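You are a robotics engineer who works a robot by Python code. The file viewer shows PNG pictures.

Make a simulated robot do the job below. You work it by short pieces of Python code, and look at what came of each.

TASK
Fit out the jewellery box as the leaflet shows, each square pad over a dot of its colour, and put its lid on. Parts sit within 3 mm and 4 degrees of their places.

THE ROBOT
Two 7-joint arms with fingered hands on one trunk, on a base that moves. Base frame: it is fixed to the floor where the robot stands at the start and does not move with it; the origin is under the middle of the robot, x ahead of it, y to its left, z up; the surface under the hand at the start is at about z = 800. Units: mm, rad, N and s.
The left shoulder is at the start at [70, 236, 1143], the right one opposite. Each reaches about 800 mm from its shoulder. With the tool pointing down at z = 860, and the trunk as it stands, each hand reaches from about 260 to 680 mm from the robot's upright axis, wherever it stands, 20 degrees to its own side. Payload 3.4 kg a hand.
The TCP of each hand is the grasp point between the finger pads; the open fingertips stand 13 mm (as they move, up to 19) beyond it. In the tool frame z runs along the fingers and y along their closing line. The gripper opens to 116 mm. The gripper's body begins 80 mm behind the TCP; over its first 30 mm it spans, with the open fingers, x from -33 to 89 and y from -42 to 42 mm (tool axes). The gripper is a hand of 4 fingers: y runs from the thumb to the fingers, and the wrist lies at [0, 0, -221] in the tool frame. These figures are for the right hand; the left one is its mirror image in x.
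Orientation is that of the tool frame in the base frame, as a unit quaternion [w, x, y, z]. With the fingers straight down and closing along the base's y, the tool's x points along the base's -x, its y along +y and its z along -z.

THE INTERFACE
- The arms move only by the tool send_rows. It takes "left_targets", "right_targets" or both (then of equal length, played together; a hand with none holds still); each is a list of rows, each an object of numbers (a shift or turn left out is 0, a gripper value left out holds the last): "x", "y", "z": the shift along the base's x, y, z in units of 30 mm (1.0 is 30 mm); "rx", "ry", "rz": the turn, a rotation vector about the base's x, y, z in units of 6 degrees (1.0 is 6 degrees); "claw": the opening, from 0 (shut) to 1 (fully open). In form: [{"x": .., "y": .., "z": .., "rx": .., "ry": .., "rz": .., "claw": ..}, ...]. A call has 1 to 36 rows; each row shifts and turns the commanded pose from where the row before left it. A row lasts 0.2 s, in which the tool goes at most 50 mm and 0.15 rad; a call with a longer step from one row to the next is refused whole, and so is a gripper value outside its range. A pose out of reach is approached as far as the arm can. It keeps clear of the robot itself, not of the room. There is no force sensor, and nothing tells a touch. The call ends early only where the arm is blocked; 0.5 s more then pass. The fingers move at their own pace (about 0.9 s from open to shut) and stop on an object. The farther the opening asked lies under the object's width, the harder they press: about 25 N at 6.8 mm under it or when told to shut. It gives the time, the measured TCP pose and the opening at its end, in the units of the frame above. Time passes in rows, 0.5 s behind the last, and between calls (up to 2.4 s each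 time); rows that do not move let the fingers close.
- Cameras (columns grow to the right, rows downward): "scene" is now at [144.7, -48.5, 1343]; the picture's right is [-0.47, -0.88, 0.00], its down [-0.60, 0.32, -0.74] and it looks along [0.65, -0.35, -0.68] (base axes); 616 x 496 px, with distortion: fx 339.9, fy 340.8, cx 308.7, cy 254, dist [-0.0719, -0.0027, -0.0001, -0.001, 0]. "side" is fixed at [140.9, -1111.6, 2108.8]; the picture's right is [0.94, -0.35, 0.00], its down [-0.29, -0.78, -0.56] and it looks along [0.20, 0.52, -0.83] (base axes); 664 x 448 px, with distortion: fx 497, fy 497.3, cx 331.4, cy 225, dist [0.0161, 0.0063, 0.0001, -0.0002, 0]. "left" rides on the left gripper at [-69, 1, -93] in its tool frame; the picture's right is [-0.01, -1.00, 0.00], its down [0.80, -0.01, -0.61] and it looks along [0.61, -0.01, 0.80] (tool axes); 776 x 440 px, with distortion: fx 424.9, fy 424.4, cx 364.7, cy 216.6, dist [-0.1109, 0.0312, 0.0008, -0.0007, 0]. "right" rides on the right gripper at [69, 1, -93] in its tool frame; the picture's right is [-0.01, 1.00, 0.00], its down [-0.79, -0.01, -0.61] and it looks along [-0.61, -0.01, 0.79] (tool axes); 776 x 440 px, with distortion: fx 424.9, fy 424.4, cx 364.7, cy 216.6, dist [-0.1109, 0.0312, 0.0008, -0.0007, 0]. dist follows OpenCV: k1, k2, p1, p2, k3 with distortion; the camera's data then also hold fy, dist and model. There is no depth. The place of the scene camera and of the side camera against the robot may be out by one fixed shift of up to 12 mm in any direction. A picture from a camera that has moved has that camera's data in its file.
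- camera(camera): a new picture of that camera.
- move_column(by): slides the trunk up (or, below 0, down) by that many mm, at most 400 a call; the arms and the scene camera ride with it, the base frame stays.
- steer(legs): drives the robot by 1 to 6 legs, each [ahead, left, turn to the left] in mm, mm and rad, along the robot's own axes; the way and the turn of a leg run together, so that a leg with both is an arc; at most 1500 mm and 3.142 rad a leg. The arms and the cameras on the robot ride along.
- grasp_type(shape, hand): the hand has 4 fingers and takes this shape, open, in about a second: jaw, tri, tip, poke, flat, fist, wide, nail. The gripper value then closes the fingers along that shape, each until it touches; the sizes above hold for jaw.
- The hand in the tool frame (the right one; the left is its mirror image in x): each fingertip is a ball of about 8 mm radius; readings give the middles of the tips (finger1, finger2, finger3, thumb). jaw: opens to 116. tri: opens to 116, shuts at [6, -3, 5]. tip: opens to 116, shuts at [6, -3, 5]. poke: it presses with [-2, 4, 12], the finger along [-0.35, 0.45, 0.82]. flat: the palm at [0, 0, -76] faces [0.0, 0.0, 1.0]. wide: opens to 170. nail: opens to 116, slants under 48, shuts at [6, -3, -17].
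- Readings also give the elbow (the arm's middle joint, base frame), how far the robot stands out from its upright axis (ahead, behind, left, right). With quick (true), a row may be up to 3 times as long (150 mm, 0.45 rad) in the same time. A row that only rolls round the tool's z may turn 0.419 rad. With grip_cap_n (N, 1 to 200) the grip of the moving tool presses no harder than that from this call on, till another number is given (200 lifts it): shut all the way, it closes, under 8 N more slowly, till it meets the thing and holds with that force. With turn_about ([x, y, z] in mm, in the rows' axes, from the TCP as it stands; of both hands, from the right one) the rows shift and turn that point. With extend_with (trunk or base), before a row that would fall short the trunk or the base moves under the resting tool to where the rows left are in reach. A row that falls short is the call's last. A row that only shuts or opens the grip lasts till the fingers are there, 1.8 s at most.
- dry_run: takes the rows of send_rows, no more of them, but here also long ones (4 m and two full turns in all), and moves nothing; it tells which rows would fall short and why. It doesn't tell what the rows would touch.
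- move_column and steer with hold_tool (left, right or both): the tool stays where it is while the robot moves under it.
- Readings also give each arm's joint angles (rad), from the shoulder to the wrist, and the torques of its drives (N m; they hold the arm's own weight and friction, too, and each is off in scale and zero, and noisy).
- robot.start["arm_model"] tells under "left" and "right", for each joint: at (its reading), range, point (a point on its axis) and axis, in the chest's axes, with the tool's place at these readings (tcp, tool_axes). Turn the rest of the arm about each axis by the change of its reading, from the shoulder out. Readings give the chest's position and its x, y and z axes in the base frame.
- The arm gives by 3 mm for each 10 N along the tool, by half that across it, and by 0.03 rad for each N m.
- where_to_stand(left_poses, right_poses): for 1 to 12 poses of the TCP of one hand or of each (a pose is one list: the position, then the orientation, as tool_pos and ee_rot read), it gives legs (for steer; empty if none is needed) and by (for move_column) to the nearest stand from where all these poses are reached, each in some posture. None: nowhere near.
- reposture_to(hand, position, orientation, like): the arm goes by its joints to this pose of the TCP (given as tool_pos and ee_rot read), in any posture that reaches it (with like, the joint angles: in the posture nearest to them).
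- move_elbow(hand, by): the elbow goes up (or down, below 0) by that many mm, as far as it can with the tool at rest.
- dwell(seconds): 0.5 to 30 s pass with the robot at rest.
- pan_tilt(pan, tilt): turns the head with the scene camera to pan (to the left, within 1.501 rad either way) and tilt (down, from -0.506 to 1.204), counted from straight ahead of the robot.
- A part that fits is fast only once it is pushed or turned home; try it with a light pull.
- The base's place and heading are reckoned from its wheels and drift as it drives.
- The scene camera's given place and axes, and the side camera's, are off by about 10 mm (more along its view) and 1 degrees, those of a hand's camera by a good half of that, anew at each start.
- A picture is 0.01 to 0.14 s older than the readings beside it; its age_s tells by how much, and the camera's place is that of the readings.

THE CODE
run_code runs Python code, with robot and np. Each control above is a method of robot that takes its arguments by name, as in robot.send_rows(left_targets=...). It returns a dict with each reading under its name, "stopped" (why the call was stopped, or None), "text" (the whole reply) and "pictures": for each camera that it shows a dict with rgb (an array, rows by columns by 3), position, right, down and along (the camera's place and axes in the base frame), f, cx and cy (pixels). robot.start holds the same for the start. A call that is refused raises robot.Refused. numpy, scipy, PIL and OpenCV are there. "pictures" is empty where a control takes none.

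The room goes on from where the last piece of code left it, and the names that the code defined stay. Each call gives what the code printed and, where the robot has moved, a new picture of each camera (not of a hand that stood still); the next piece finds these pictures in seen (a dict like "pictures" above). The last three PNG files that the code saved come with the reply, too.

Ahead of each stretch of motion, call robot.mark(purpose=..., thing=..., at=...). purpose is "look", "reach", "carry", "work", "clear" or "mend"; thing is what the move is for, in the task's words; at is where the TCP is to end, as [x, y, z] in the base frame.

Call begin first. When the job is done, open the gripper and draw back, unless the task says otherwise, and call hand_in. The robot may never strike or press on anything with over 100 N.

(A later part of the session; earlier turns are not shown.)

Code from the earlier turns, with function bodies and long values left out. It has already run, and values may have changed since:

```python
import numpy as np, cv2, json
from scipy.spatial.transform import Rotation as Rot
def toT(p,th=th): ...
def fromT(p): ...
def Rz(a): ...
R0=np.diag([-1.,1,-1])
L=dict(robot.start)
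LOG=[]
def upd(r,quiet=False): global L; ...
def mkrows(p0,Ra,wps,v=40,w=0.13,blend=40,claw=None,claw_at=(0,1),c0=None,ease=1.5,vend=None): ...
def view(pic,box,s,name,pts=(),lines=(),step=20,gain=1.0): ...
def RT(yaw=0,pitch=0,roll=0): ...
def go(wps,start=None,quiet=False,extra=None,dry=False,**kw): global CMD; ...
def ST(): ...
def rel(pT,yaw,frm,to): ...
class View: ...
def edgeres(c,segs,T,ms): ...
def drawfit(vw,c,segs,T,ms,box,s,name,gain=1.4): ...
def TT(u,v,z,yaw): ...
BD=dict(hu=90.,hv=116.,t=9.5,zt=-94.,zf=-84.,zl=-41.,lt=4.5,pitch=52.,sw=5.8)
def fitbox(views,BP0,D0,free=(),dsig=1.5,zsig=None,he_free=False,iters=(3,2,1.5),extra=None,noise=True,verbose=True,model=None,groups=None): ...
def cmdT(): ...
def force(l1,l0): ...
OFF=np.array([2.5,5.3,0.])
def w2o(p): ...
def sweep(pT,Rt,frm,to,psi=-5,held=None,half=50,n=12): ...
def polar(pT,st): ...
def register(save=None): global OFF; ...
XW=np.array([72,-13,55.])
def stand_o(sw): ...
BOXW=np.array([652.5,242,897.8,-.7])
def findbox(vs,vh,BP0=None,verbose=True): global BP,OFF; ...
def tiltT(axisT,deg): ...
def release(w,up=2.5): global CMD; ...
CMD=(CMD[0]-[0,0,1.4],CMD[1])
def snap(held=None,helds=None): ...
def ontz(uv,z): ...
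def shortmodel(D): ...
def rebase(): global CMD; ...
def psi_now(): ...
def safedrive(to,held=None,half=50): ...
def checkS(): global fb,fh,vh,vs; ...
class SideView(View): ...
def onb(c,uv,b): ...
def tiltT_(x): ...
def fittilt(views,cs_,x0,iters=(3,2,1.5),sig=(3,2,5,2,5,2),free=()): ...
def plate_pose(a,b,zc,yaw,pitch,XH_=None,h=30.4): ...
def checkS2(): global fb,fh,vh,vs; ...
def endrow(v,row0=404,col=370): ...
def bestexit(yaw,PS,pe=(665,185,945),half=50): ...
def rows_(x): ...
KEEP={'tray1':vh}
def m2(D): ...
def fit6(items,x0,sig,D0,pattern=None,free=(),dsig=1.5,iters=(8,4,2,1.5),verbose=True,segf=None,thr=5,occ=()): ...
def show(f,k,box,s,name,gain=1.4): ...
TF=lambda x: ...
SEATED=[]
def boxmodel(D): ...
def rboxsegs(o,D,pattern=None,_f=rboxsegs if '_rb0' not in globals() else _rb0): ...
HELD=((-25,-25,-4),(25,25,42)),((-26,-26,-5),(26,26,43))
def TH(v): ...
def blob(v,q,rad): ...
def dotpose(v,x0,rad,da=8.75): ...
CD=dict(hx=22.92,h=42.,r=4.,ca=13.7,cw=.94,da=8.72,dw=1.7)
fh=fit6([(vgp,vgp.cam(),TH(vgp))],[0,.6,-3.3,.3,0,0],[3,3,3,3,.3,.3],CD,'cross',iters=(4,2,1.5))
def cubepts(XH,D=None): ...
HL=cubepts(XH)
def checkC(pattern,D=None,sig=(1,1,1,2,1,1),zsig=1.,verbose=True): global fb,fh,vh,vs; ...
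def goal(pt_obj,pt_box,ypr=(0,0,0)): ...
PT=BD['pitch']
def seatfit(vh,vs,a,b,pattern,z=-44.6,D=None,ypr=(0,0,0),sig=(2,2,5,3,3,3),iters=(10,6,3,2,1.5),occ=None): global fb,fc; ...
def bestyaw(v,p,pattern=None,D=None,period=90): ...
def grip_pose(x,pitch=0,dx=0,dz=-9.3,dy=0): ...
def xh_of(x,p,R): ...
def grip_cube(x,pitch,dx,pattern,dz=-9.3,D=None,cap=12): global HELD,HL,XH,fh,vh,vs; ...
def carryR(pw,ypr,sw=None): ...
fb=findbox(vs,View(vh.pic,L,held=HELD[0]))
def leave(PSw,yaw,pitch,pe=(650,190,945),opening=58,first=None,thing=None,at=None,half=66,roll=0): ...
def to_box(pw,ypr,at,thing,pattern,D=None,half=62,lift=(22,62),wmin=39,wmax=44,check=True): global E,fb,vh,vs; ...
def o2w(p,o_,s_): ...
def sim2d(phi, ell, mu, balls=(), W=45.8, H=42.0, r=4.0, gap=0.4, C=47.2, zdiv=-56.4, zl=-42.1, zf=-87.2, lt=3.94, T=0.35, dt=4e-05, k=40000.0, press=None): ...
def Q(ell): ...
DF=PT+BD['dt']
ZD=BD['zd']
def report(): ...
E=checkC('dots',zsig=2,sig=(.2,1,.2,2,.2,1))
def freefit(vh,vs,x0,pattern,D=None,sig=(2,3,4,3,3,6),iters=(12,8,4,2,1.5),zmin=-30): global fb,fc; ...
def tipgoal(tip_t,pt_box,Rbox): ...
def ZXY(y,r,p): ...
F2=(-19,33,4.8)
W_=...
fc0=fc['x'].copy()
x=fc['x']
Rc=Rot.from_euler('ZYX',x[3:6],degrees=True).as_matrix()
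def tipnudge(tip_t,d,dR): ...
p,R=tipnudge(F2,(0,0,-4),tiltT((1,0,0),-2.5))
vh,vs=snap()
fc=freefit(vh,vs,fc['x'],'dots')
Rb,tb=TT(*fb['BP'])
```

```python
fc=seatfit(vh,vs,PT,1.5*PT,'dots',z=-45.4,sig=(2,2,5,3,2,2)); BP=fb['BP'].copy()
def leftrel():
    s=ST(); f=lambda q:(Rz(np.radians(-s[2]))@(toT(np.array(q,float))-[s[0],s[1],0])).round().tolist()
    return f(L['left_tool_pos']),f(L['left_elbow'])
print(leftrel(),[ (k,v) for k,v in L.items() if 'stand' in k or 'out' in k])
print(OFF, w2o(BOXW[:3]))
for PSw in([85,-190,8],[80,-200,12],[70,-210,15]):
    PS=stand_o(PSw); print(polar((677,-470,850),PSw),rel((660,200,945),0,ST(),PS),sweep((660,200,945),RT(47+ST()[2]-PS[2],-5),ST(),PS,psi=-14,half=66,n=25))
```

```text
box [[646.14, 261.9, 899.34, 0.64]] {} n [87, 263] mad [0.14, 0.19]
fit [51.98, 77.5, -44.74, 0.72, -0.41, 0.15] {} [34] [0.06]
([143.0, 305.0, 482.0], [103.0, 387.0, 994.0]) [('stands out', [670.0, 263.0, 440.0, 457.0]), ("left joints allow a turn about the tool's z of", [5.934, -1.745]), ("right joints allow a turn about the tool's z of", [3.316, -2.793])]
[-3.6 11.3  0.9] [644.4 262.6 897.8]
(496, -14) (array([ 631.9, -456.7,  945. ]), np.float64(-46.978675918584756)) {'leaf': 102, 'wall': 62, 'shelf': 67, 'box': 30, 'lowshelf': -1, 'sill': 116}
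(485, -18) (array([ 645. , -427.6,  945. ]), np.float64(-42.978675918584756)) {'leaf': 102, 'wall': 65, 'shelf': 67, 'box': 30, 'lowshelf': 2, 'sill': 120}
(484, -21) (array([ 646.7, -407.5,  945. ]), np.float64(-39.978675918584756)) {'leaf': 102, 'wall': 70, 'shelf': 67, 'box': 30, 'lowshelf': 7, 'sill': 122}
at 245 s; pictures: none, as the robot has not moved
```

```python
for PSw in([55,-200,12],[45,-215,16],[40,-220,18],[30,-230,20]):
    PS=stand_o(PSw); print(PSw,polar((677,-470,850),PSw),rel((660,200,945),0,ST(),PS)[0],sweep((660,200,945),RT(47+ST()[2]-PS[2],-5),ST(),PS,psi=-14,half=66,n=25))
    # way back
    pc,yc=rel((625,290,960),90,XW,PS); print('   back',pc,polar(pc,PS),sweep(pc,RT(yc,-4.6,21),PS,stand_o(XW),psi=-14,half=66,n=25))
```

```text
[55, -200, 12] (510, -18) [ 620.  -427.6  945. ] {'leaf': 102, 'wall': 76, 'shelf': 67, 'box': 30, 'lowshelf': 12, 'sill': 121}
   back [ 665.  -334.2  960. ] (500, -5) {'leaf': 69, 'wall': 18, 'shelf': 66, 'box': 29, 'lowshelf': 19, 'sill': 111}
[45, -215, 16] (505, -21) [ 625.3 -402.4  945. ] {'leaf': 102, 'wall': 82, 'shelf': 67, 'box': 30, 'lowshelf': 16, 'sill': 122}
   back [ 663.6 -306.   960. ] (500, -5) {'leaf': 69, 'wall': 25, 'shelf': 66, 'box': 29, 'lowshelf': 24, 'sill': 111}
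[40, -220, 18] (502, -23) [ 626.8 -386.9  945. ] {'leaf': 102, 'wall': 85, 'shelf': 67, 'box': 30, 'lowshelf': 18, 'sill': 122}
   back [ 661.8 -289.2  960. ] (500, -5) {'leaf': 69, 'wall': 29, 'shelf': 66, 'box': 29, 'lowshelf': 26, 'sill': 111}
[30, -230, 20] (505, -25) [ 622.7 -376.2  945. ] {'leaf': 102, 'wall': 90, 'shelf': 67, 'box': 30, 'lowshelf': 21, 'sill': 122}
   back [ 654.2 -277.4  960. ] (500, -5) {'leaf': 69, 'wall': 36, 'shelf': 66, 'box': 29, 'lowshelf': 30, 'sill': 111}
at 245 s; pictures: none, as the robot has not moved
```

```python
def carryrigid(pT,Rt,frm,to):
    p,_=rel(pT,0,frm,to); return p,Rz(np.radians(to[2]-frm[2]))@Rt
def sweepN(pT,Rt,frm,tos,**kw):
    out=None
    for to in tos:
        d=sweep(pT,Rt,frm,to,n=15,**kw); out=d if out is None else {k:min(out[k],d[k]) for k in d}
        pT,Rt=carryrigid(pT,Rt,frm,to); frm=to
    return out
for mid,PSw in([(35,-110,33),(60,-200,12)],[(40,-110,33),(65,-195,10)]):
    PS=stand_o(PSw); M=stand_o(mid); print(PSw,polar((677,-470,850),PSw),rel((660,200,945),0,ST(),PS)[0],sweepN((660,200,945),RT(47+ST()[2]-PS[2],-5),ST(),[M,PS],psi=-14,half=66))
    pc,yc=rel((635,250,960),90,XW,PS); print('   back',pc,polar(pc,PS),sweepN(pc,RT(yc,-4.6,21),PS,[M,stand_o(XW)],psi=-14,half=66))
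```

```text
(60, -200, 12) (505, -18) [ 625.  -427.6  945. ] {'leaf': 102, 'wall': 108, 'shelf': 67, 'box': 30, 'lowshelf': 26, 'sill': 121}
   back [ 650.6 -370.6  960. ] (477, -9) {'leaf': 72, 'wall': 58, 'shelf': 66, 'box': 29, 'lowshelf': 38, 'sill': 111}
(65, -195, 10) (508, -16) [ 621.3 -442.3  945. ] {'leaf': 102, 'wall': 106, 'shelf': 67, 'box': 30, 'lowshelf': 26, 'sill': 121}
   back [ 648.9 -386.2  960. ] (477, -9) {'leaf': 72, 'wall': 55, 'shelf': 66, 'box': 29, 'lowshelf': 38, 'sill': 111}
at 245 s; pictures: none, as the robot has not moved
```

```python
def driveN(tos,held=None,half=50):
    global CMD
    d=sweepN(cmdT(),CMD[1],ST(),tos,psi=psi_now(),held=held,half=half); print('sweep',d)
    assert d['leaf']>=25 and d['box']>=12 and d['wall']>=40 and d['shelf']>=25 and d['lowshelf']>=20 and d['sill']>=20,'sweep too tight'
    s=ST(); legs=[]; b0=np.array(L['robot x, y, heading'],float); C0=CMD
    for to in tos:
        dd=(Rz(np.radians(-s[2]))@[to[0]-s[0],to[1]-s[1],0])[:2]; a=np.radians(to[2]-s[2])
        if abs(a)>1e-4: dd=np.linalg.solve(np.array([[np.sin(a),-(1-np.cos(a))],[1-np.cos(a),np.sin(a)]])/a,dd)
        legs.append([float(dd[0]),float(dd[1]),float(a)]); s=to
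    r=upd(robot.steer(legs=legs)); CMD=None; print('stand',ST())
    if not r.get('stopped'):
        b1=np.array(L['robot x, y, heading'],float); Rr=Rz(b1[2]-b0[2]); CMD=(Rr@(C0[0]-[b0[0],b0[1],0])+[b1[0],b1[1],0],Rr@C0[1])
    rebase(); return r
MID=(35,-110,33); PSw=(62,-198,11); PS=stand_o(PSw)
p=cmdT(); pe=np.array([660,205,945.]); Re=RT(-43+ST()[2]-PS[2],5)
robot.mark(purpose='clear',thing='teal square pad',at=[float(q) for q in fromT(pe)])
go([(p+[-1,-7,18],None,14),(p+[-3,-22,58],None,30),(pe,Re,42)],blend=20,claw=58/116,claw_at=(.5,1))
robot.mark(purpose='reach',thing='pink square pad',at=[float(q) for q in fromT(w2o([677,-470,848]))])
driveN([stand_o(MID),PS],half=66)
vs=register(); vh,vs=snap(); KEEP['far']=vh; KEEP['far_s']=vs; KEEP['far_off']=(OFF.copy(),ST().copy())
print(w2o([677,-470,851]))
fs=fit6([(vs,vs.cam(),TF)],np.r_[w2o([677,-470,851]),-43],[4,4,.3,2],CD,None,iters=(8,5,3,2))
```

```text
t 247.2 right T [660.9 207.3 943.8] ypr [ 1.1  5.1 -0.5] w 57.4 elbowT [ 578.1  -78.1 1156.4] q [1.073, 1.0, -1.056, 1.428, 1.382, -1.646, -0.258] base [71.5, -40.4, 0.618] chest z 1226.4
  err [ 0.9  2.3 -1.2] tips [[19.1, 37.3, 4.9], [-19.2, 37.2, 4.8], [-19.0, -35.3, 5.4], [18.8, -37.6, 4.2]]
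sweep {'leaf': 90, 'wall': 94, 'shelf': 67, 'box': 30, 'lowshelf': 26, 'sill': 121}
t 250.4 right T [ 625.4 -434.5  942.6] ypr [-42.8   5.1  -0.4] w 57.4 elbowT [ 366.7 -582.3 1158. ] q [1.073, 1.0, -1.056, 1.428, 1.382, -1.646, -0.258] base [-17.1, -191.9, -0.146] chest z 1226.6
stand [  50.9 -185.8   12. ]
OFF [-0.39, 2.62, 1.23, 2.09] 300 mad 0.27
[ 682.5 -453.9  851. ]
fit [684.56, -449.94, 851.0, -42.86] {} [16] [0.14]
at 250 s; pictures: scene, right, left, side
```

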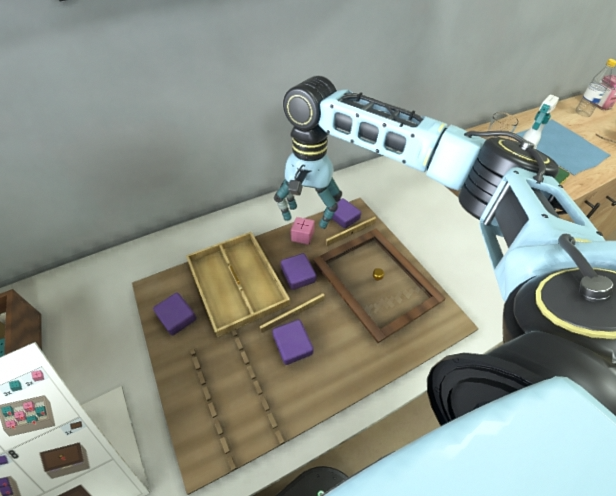

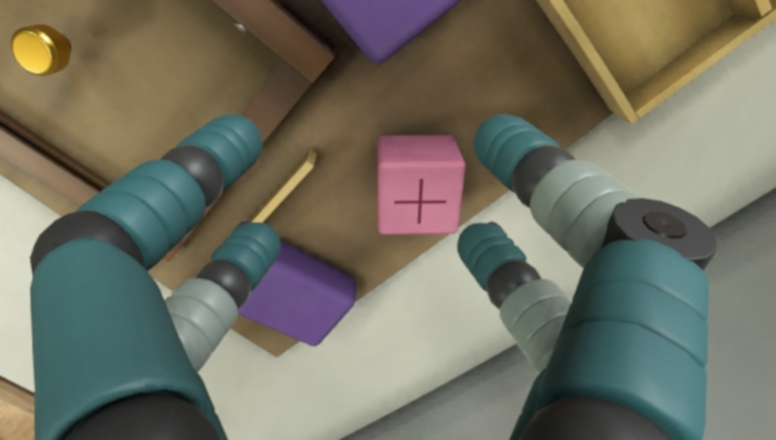

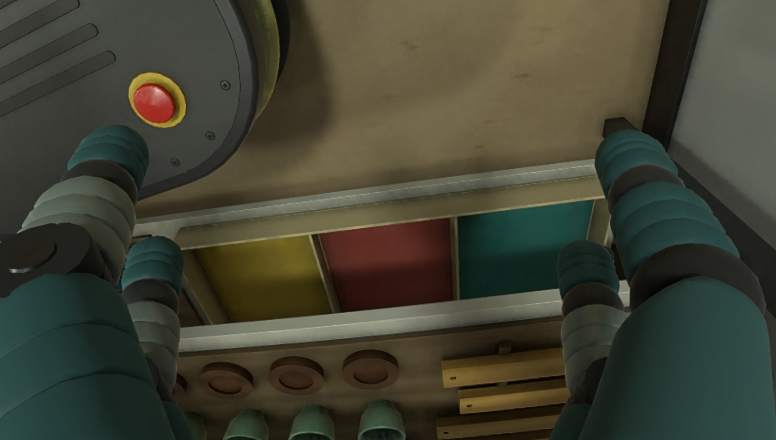

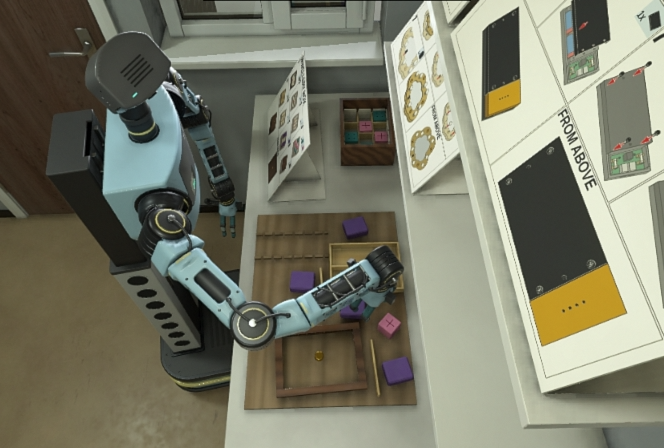

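```python
f1=fit6([(vh,vh.cam(),TF)],np.r_[fs['x'][:2],852,fs['x'][3]],[5,5,1,4],CD,'cross',iters=(14,10,6,3,2,1.5))
x=f1['x'].copy()
g,R=grip_pose(x,5,1.0,-7.0)
t=robot.dry_run(right_targets=mkrows(CMD[0],CMD[1],[(fromT(g+[0,0,25]),R),(fromT(g),R)]))['text']; print(t.split('\n')[0])
assert 'short' not in t.split('\n')[0] or 'no row' in t.split('\n')[0].lower() or 'none' in t.split('\n')[0].lower()
go([(g+[-4,0,50],R,40),(g+[0,0,25],R,22)],blend=25)
vh,vs=snap(); KEEP['p3pre']=vh
f1=fit6([(vh,vh.cam(),TF)],x,[5,5,2,4],CD,'cross',iters=(14,10,6,3,2,1.5))
```

```text
fit [682.26, -449.54, 851.61, -42.0] {} [74] [0.13]
every row is in reach
t 251.9 right T [ 684.3 -449.2  873.1] ypr [-42.1   5.2  -0.5] w 57.3 elbowT [ 402.4 -521.3 1137.6] q [1.098, 0.737, -1.094, 0.888, 1.285, -1.515, -0.545] base [-17.1, -192.0, -0.146] chest z 1226.9
  err [ 1.   1.2 -1.3] tips [[19.1, 37.3, 4.9], [-19.2, 37.2, 4.8], [-19.0, -37.3, 4.6], [18.8, -37.6, 4.2]]
fit [682.02, -450.85, 849.64, -41.98] {} [155] [0.39]
at 252 s; pictures: scene, right, side
```

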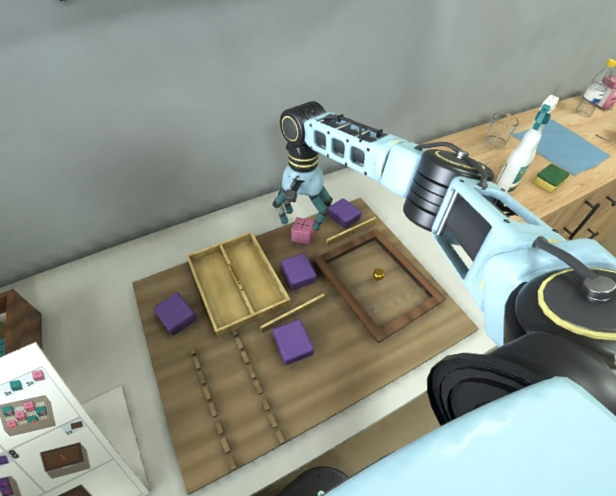

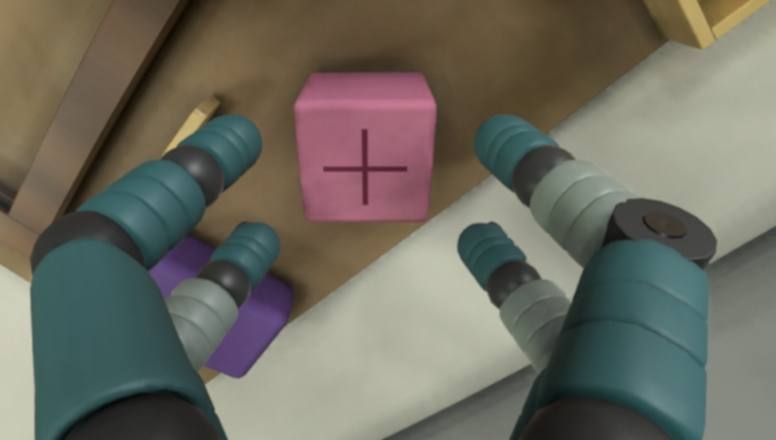

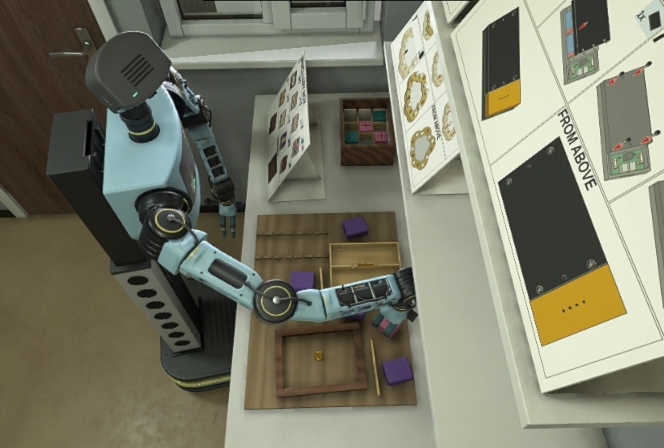

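```python
f1=fit6([(vh,vh.cam(),TF)],np.r_[f1['x'][:2],850.8,f1['x'][3]],[5,5,.05,4],CD,'cross',iters=(4,2,1.5))
grip_cube(f1['x'],5,1.0,'cross',dz=-6.8)
PHI=21.5
ypr=Rot.from_euler('ZXY',[-.7,PHI,5],degrees=True).as_euler('ZYX',degrees=True)
def to_box2(pw,ypr,at,thing,pattern,mid,D=None,half=62,lift=(22,62),wmin=39,wmax=44,check=True):
    global vh,vs,fb,E
    pc,Rc=carryR(pw,ypr); tos=[stand_o(mid),stand_o(XW)]
    d=sweepN(pc,Rc,ST(),tos,psi=psi_now(),held=HL,half=half); print(pc,d,polar(pc,ST()))
    assert d['leaf']>=26 and d['box']>=12 and d['wall']>=40 and wmin<L['right_grip_width']<wmax
    robot.mark(purpose='carry',thing=thing,at=[float(q) for q in fromT(w2o(at))])
    p=cmdT(); dd=(pc-p)*.06; dd[2]=0
    go([(p+[0,0,lift[0]],None,16),(p+dd+[0,0,lift[1]],None,30),(pc,Rc,42)],blend=30,w=.14)
    driveN(tos,held=HL,half=half)
    vh,vs=snap(*HELD); fb=findbox(vs,View(vh.pic,L,held=HELD[0]))
    if check: E=checkC(pattern,D,zsig=2)
to_box2((622,265,960),tuple(ypr),[603,308,881],'pink square pad','cross',MID)
drawfit(vh,fb['cams'][1],fb['S'],TT(*fb['BP']),fb['MS'][1],(0,0,776,440),2,'a.png',2.0);
```

```text
fit [681.75, -450.67, 850.79, -41.97] {} [142] [0.19]
t 254.6 right T [ 683.8 -450.4  847.8] ypr [-42.1   5.1  -0.5] w 41.2 elbowT [ 404.5 -514.  1130.7] q [1.065, 0.7, -1.096, 0.819, 1.272, -1.459, -0.579] base [-17.0, -192.0, -0.146] chest z 1226.9
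  err [ 1.2  1.5 -1. ] tips [[19.2, 28.2, 3.1], [-19.2, 26.9, 4.2], [-18.7, -27.9, 4.3], [19.4, -28.0, 4.1]]
expected [1.59, 0.4, -1.89, 0.0, -5.0, -0.0]
fit [0.77, 0.27, -1.55, -0.26, -3.9, -0.1] {} [140] [0.09]
[ 642.9 -357.3  960. ] {'leaf': 60, 'wall': 130, 'shelf': 67, 'box': 14, 'lowshelf': 39, 'sill': 112} (479, -7)
t 256.5 right T [ 643.8 -355.3  957.9] ypr [-41.8   4.5  20.9] w 41.2 elbowT [ 349.1 -597.9 1149.4] q [0.935, 1.059, -0.942, 1.649, 1.408, -1.297, -0.148] base [-17.0, -192.0, -0.146] chest z 1226.7
  err [ 0.9  2.  -2.1] tips [[19.2, 28.2, 3.1], [-19.2, 26.9, 4.2], [-18.7, -27.9, 4.3], [19.4, -28.0, 4.1]]
sweep {'leaf': 60, 'wall': 130, 'shelf': 67, 'box': 14, 'lowshelf': 39, 'sill': 112}
t 259.9 right T [612.8 282.  955.7] ypr [ 2.3  4.6 21.2] w 41.2 elbowT [ 571.8  -95.9 1149. ] q [0.934, 1.059, -0.941, 1.648, 1.415, -1.295, -0.152] base [66.2, -31.2, 0.625] chest z 1225.9
stand [72.9 -6.2 56.2]
box [[654.7, 265.25, 896.96, 0.62]] {} n [68, 235] mad [0.21, 0.21]
box [[654.64, 265.23, 900.67, 0.62]] {} n [68, 231] mad [0.4, 0.23]
fit [1.33, 0.31, -2.74, 0.17, -4.87, 1.25] {} [156] [0.19]
top [-42.71, 16.5, 62.09] bottom [-42.75, 32.48, 23.25] ypr [0.06, 0.03, 22.36] tq [7.36, 3.09, 5.65, 1.13, 0.07, 0.25, -0.02]
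at 260 s; pictures: scene, right, left, side, a.png
```

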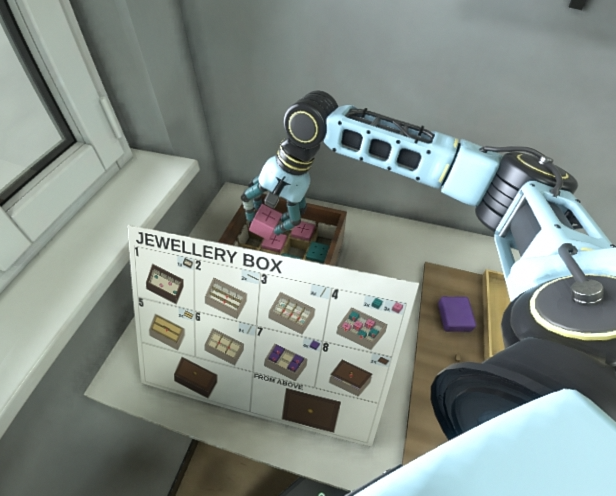

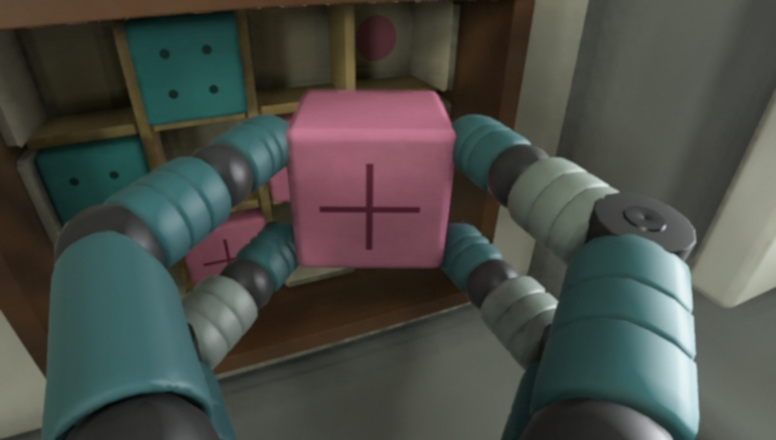

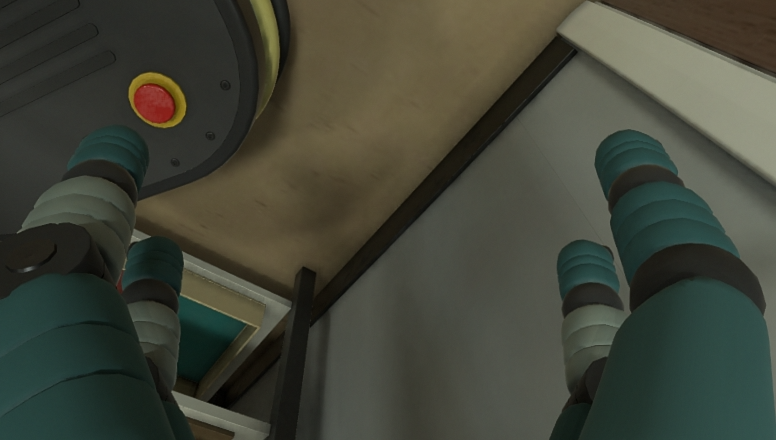

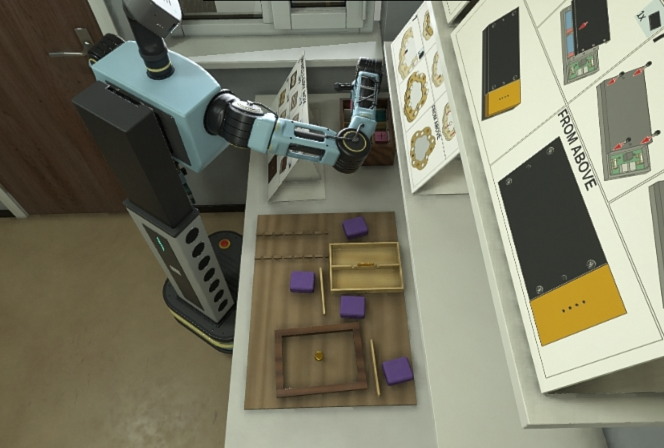

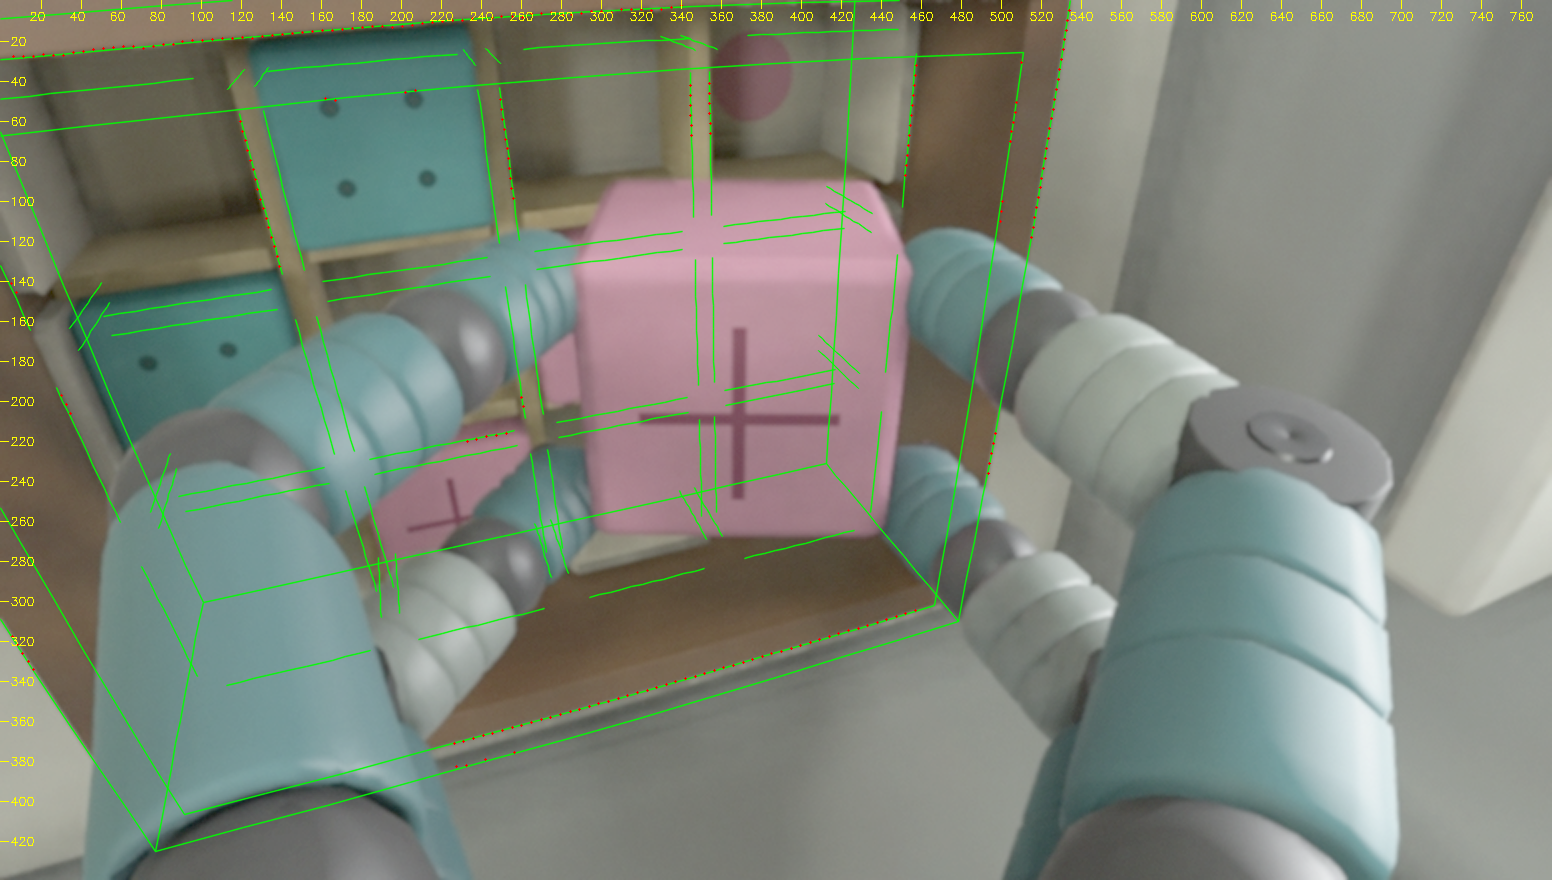

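```python
def findbox(vs,vh,BP0=None,verbose=True):
    global BP,OFF
    if BP0 is None: BP0=np.r_[w2o(BOXW[:3]),BOXW[3]+OFF[2]]
    best=None
    for du,dv in[(0,0),(-10,0),(10,0),(0,-10),(0,10),(-10,-10),(-10,10),(10,10),(10,-10)]:
        f=fitbox([vs,vh],np.array(BP0)+[du,dv,0,0],BD,iters=(10,5,2.5,1.5),zsig=2,verbose=False)
        sc=[int((np.abs(edgeres(c,f['S'],TT(*f['BP']),m))<.7).sum()) for c,m in zip(f['cams'],f['MS'])]
        if verbose: print(f['BP'].round(1).tolist(),sc,end='; ')
        if best is None or sum(sc)>best[0]: best=(sum(sc),f)
    f1=best[1]; BP=f1['BP'].copy(); s=ST(); cc=np.array([s[0],s[1],0]); a=BP[3]-BOXW[3]
    OFF=np.r_[(Rz(np.radians(-a))@(BP[:3]-cc)+cc-BOXW[:3])[:2],a]; print('\nbox',BP,OFF)
    return f1
fb=findbox(vs,vh,BP+[-5,0,0,0])
XH=np.array([1.2,.3,-2.3,0,-4.8,0])
E=checkC('cross',zsig=2,sig=(1,1,1,2,.5,.5))
drawfit(vh,fb['cams'][1],fb['S'],TT(*fb['BP']),fb['MS'][1],(0,0,776,440),2,'a.png',2.0); show(fh,0,(240,60,500,320),3,'b.png')
```

```text
[646.5, 265.4, 900.9, 0.9] [43, 175]; [644.0, 265.1, 900.7, 0.7] [67, 252]; [655.9, 267.2, 901.4, 2.7] [52, 95]; [646.2, 256.0, 901.3, 2.4] [41, 49]; [646.3, 275.8, 901.1, 1.0] [43, 91]; [643.9, 258.5, 900.2, 0.5] [70, 141]; [643.7, 276.3, 900.2, 0.5] [64, 165]; [656.7, 273.9, 895.5, 4.4] [34, 58]; [657.3, 262.3, 896.9, 4.1] [43, 51]; 
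box [644.  265.1 900.7   0.7] [-2.3  9.5  1.4]
box [[643.96, 265.14, 900.85, 0.66]] {} n [84, 277] mad [0.15, 0.21]
fit [1.39, 0.4, -2.93, 0.06, -4.92, 0.73] {} [154] [0.18]
top [-32.06, 16.5, 62.14] bottom [-32.06, 32.12, 23.15] ypr [-0.09, 0.02, 21.84] tq [7.36, 3.09, 5.65, 1.13, 0.07, 0.25, -0.02]
at 260 s; pictures: a.png, b.png
```

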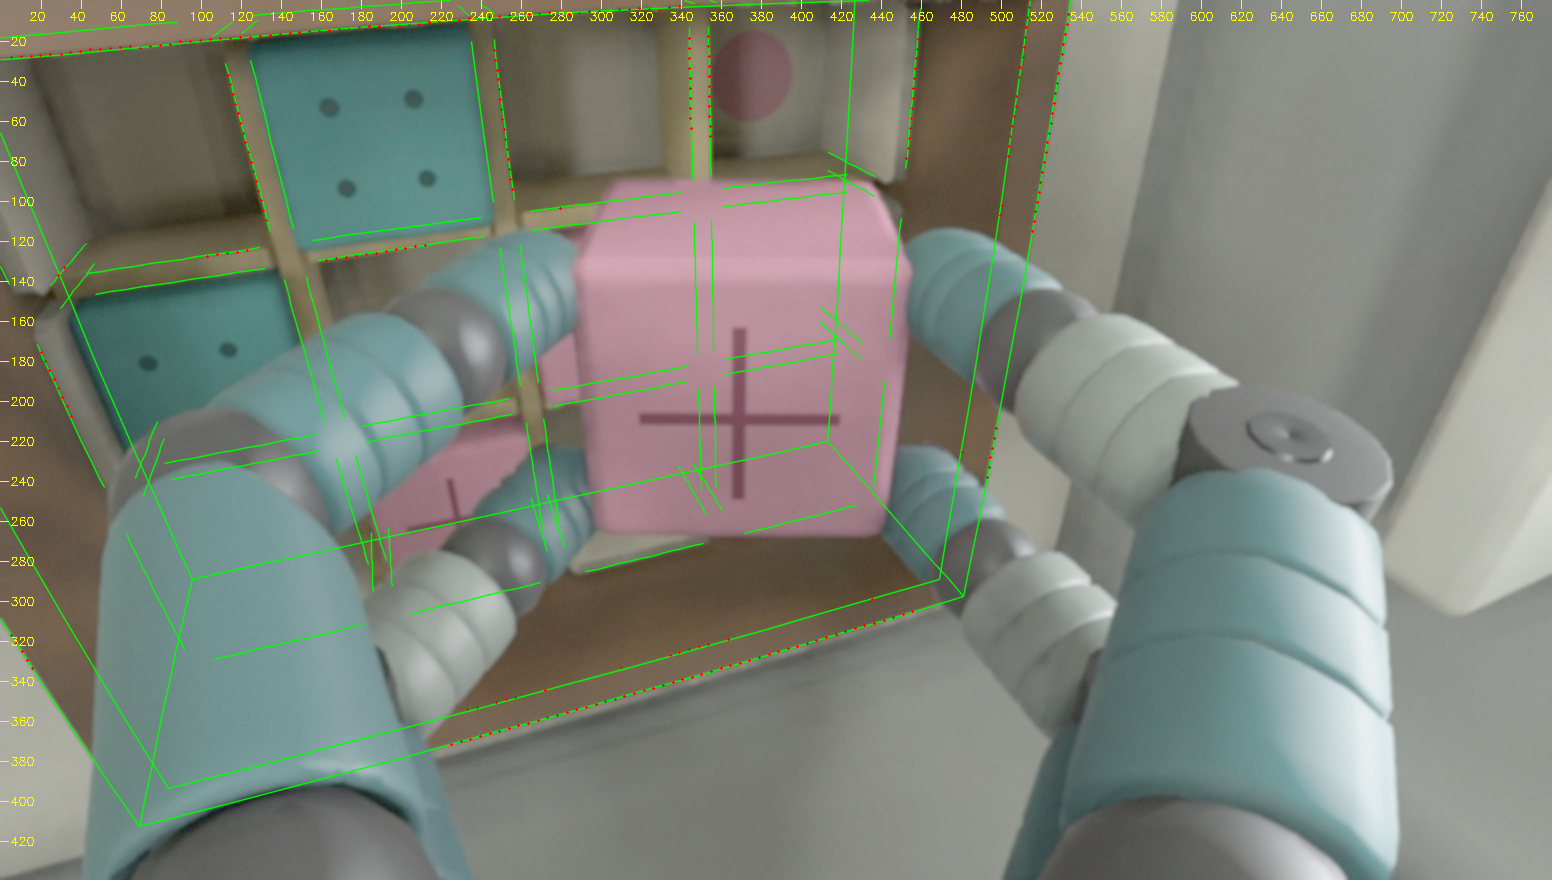

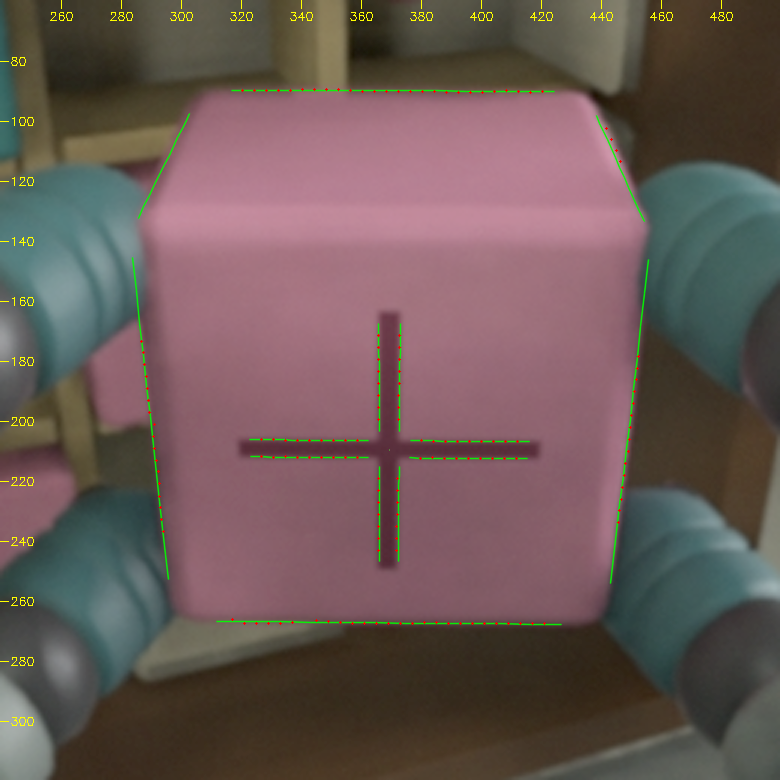

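```python
XH=fh['x'].copy(); BP=fb['BP'].copy()
p1,R=goal(Q(-40),(-46.5,DF+.2,ZD),(0,0,PHI)); p2,R=goal(Q(-6),(-49.5,DF+.2,ZD),(0,0,PHI)); print(p1,p2)
go([(p1,R,20),(p2,R,12)],blend=12)
E=checkC('cross',zsig=2,sig=(.5,1,.5,2,.3,.5)); report()
drawfit(vh,fb['cams'][1],fb['S'],TT(*fb['BP']),fb['MS'][1],(0,0,776,440),2,'a.png',2.0);
```

```text
[598.1 311.5 926.2] [594.9 323.9 894.5]
t 261.7 right T [594.6 323.4 891.8] ypr [ 2.3  4.7 21.1] w 41.2 elbowT [ 558.5  -56.4 1115.4] q [0.894, 0.876, -1.007, 1.489, 1.292, -1.192, -0.148] base [66.2, -31.1, 0.625] chest z 1225.8
  err [-0.4 -0.5 -2.7] tips [[19.2, 28.2, 3.1], [-19.2, 26.9, 4.2], [-18.7, -27.9, 4.3], [19.4, -28.0, 4.1]]
box [[643.88, 264.91, 901.95, 0.58]] {} n [45, 432] mad [0.18, 0.35]
fit [1.58, 0.44, -2.98, 0.06, -4.83, 1.07] {} [124] [0.12]
top [-49.67, 58.81, -4.37] bottom [-49.81, 74.6, -43.29] ypr [0.03, 0.19, 22.09] tq [7.64, 3.16, 5.31, 2.19, 0.02, 0.34, 0.06]
low edge centre [-49.8, 55.6, -46.7] high edge centre [-49.8, 90.6, -32.5] Q11 [-49.8, 49.2, -41.7]
tips [[-67.7, 86.4, 1.4], [-29.6, 86.7, -3.3], [-30.2, 35.6, -23.0], [-68.1, 34.3, -19.7]]
at 262 s; pictures: scene, right, side, a.png
```

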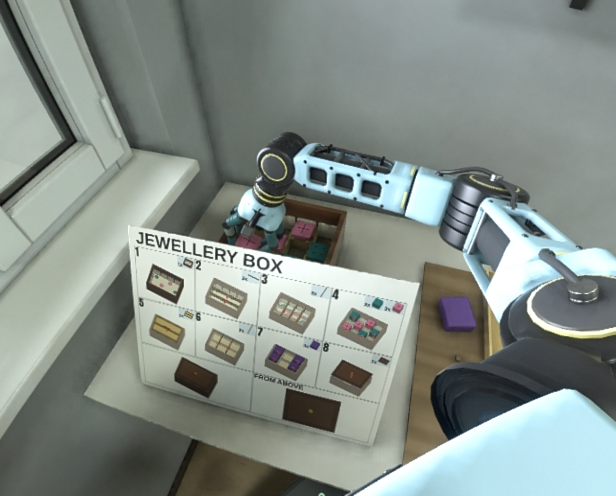

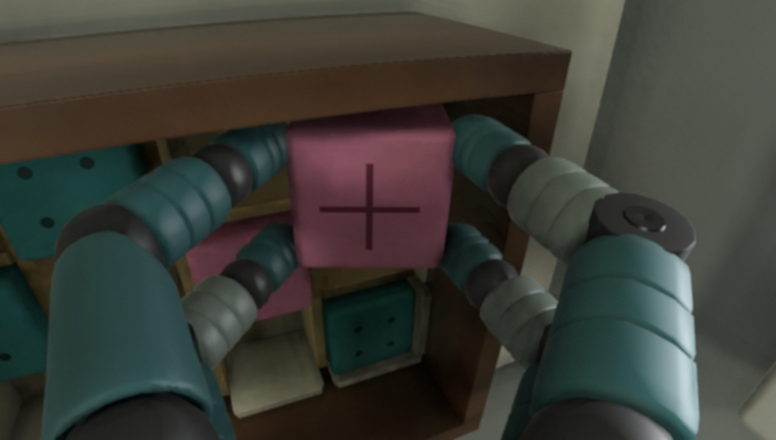

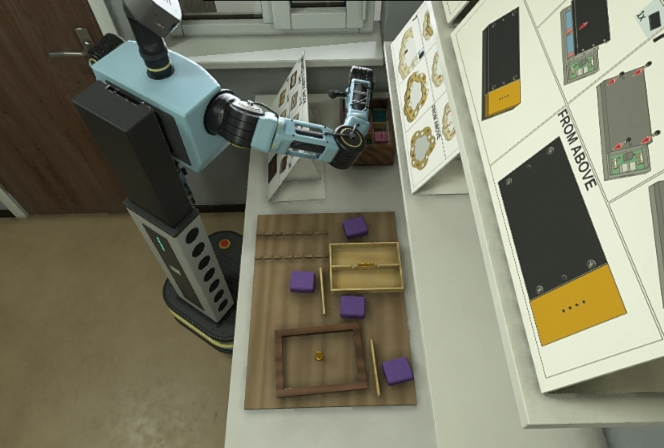

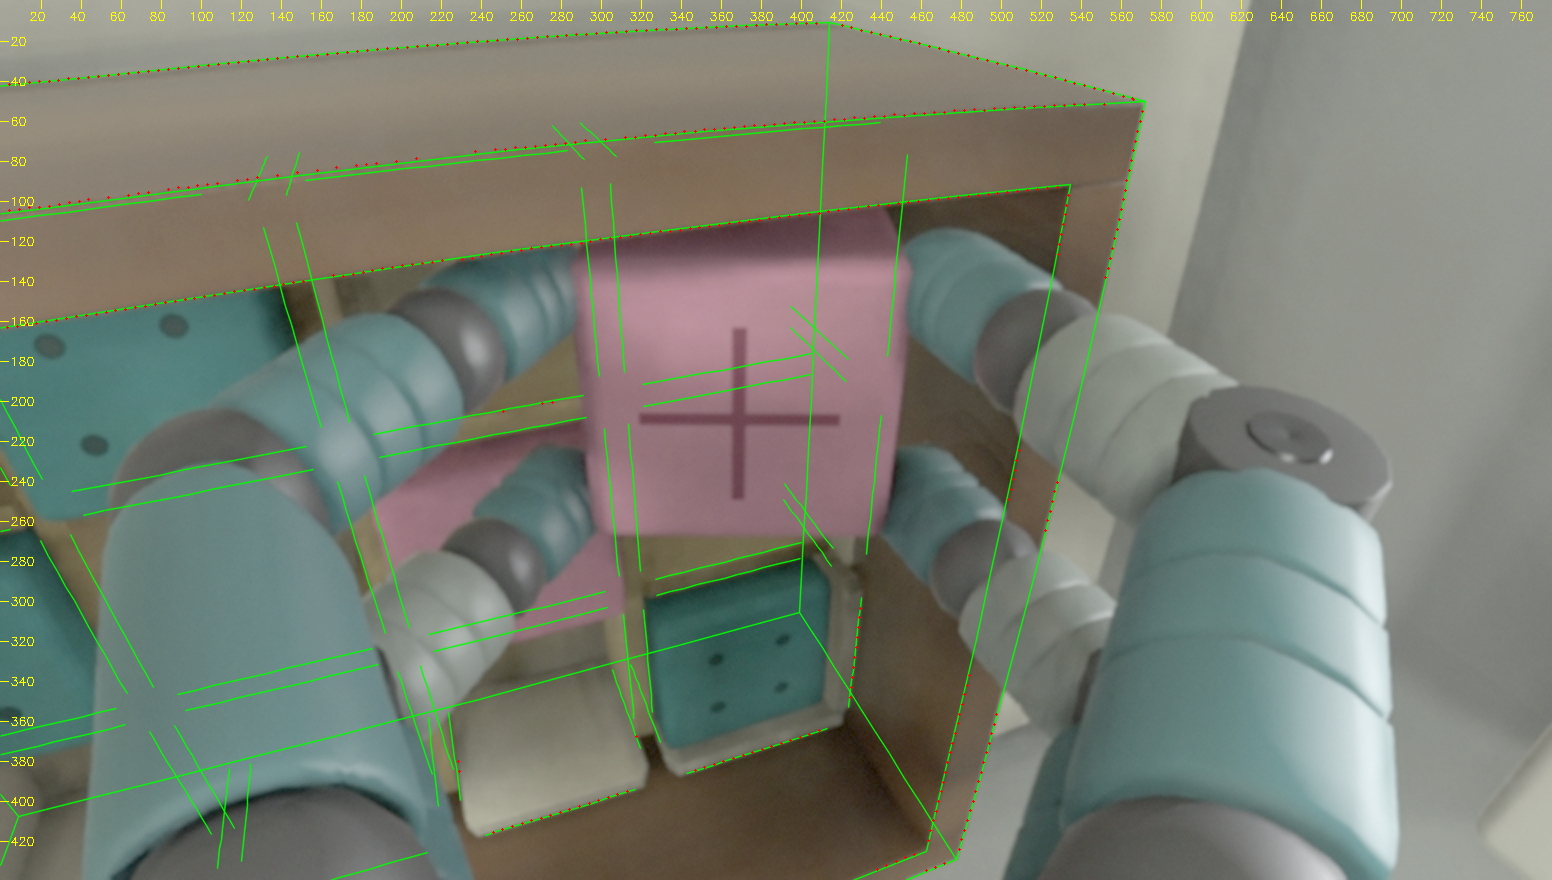

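```python
BP=fb['BP'].copy()
p1,R=goal(Q(-2),(-51.8,DF+.5,ZD),(0,0,21.8)); p2,R=goal(Q(8),(-51.8,DF+.3,ZD),(0,0,21.8))
go([(p1,R,5),(p2,R,6)],blend=1)
E=checkC('cross',zsig=2,sig=(.2,1,.2,2,.2,.3)); report(); print(force(LOG[-1],LOG[-2]))
```

```text
t 263.0 right T [593.6 326.6 880. ] ypr [ 2.2  4.6 20.6] w 41.2 elbowT [ 556.2  -48.9 1111.8] q [0.89, 0.845, -1.019, 1.452, 1.274, -1.182, -0.154] base [66.2, -31.1, 0.625] chest z 1225.8
  err [ 0.8 -2.2 -2.6] tips [[19.2, 28.2, 3.1], [-19.2, 26.9, 4.2], [-18.7, -27.9, 4.3], [19.4, -28.0, 4.1]]
box [[643.64, 264.91, 901.77, 0.61]] {} n [43, 400] mad [0.16, 0.22]
fit [1.34, 0.51, -3.02, 0.13, -4.95, 0.76] {} [121] [0.1]
top [-51.28, 63.77, -16.08] bottom [-51.27, 79.03, -55.22] ypr [0.01, -0.02, 21.3] tq [7.47, 2.69, 4.98, 1.58, 0.01, 0.17, 0.03]
low edge centre [-51.3, 59.9, -58.4] high edge centre [-51.3, 95.2, -44.6] Q11 [-51.3, 53.7, -53.3]
tips [[-69.5, 91.3, -10.6], [-31.4, 91.6, -15.2], [-32.0, 40.3, -34.5], [-69.9, 39.0, -31.3]]
(array([-2.4, -4.2,  1.6]), [0.92, -0.53, -0.32])
at 263 s; pictures: scene, right, side
```

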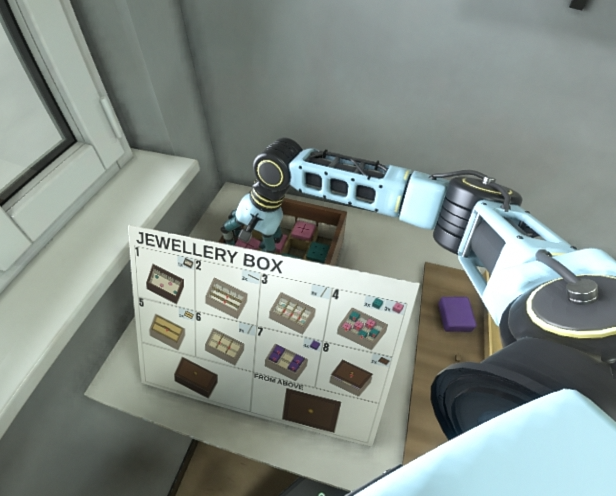

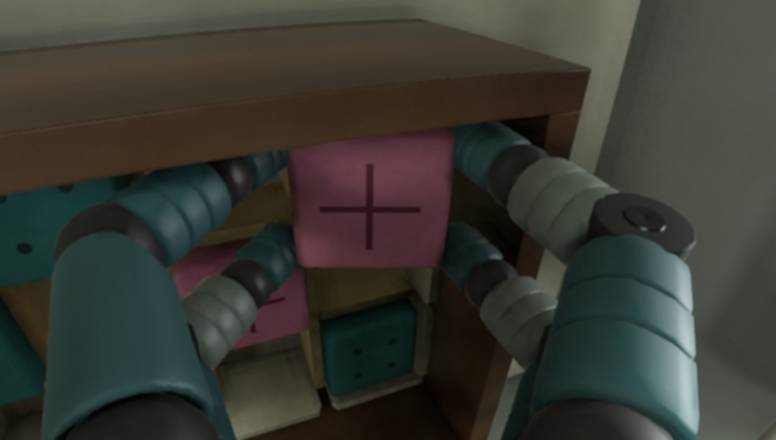

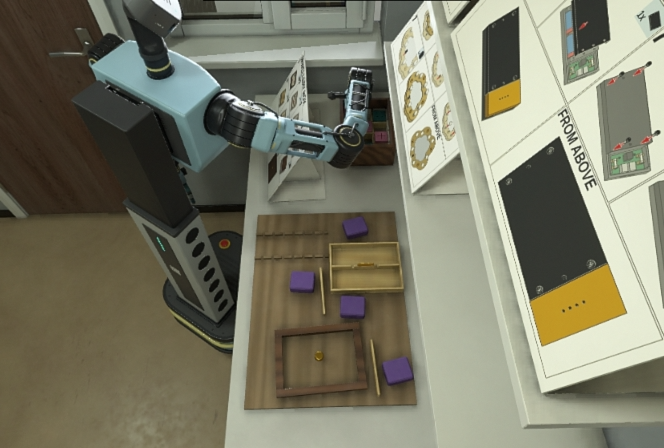

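```python
p=cmdT(); robot.mark(purpose='clear',thing='pink square pad',at=[float(q) for q in fromT(p+[0,-5,13])])
release(49,0)
vh,vs=snap(); print(L['right_fingertips'],L['right_joint torques']); SEATED.append((-PT,1.5*PT))
fc=freefit(vh,vs,[-51.6,66.5,-24.5,0,0,21],'cross',zmin=-10); show(fc,0,(200,60,560,320),3,'a.png',1.8)
x=fc['x']; Rc=Rot.from_euler('ZYX',x[3:6],degrees=True).as_matrix()
print([(Rc@q+x[:3]).round(1).tolist() for q in [(0,-18.9,-38),(0,18.9,-38),(0,18.9,0),(0,-18.9,0)]])
Rb,tb=TT(*fb['BP']); print('tips',[(Rb.T@(vh.p+vh.R@np.array(t)-tb)).round(1).tolist() for t in L['right_fingertips']])
```

```text
width 48.3
[[18.6, 32.4, 4.3], [-18.8, 31.9, 4.0], [-19.1, -32.5, 4.5], [19.6, -31.7, 4.7]] [8.17, 2.74, 5.23, 1.93, 0.07, 0.24, 0.03]
box [[643.55, 265.17, 901.95, 0.62]] {} n [42, 433] mad [0.14, 0.23]
fit [-50.88, 67.91, -24.82, -0.16, -0.62, 19.45] {} [118] [0.13]
[[-50.4, 62.7, -66.9], [-50.5, 98.4, -54.4], [-50.9, 85.7, -18.5], [-50.9, 50.1, -31.1]]
tips [[-68.9, 95.5, -10.5], [-31.6, 95.9, -13.5], [-31.5, 35.8, -36.5], [-70.1, 35.5, -33.3]]
at 264 s; pictures: scene, right, side, a.png
```

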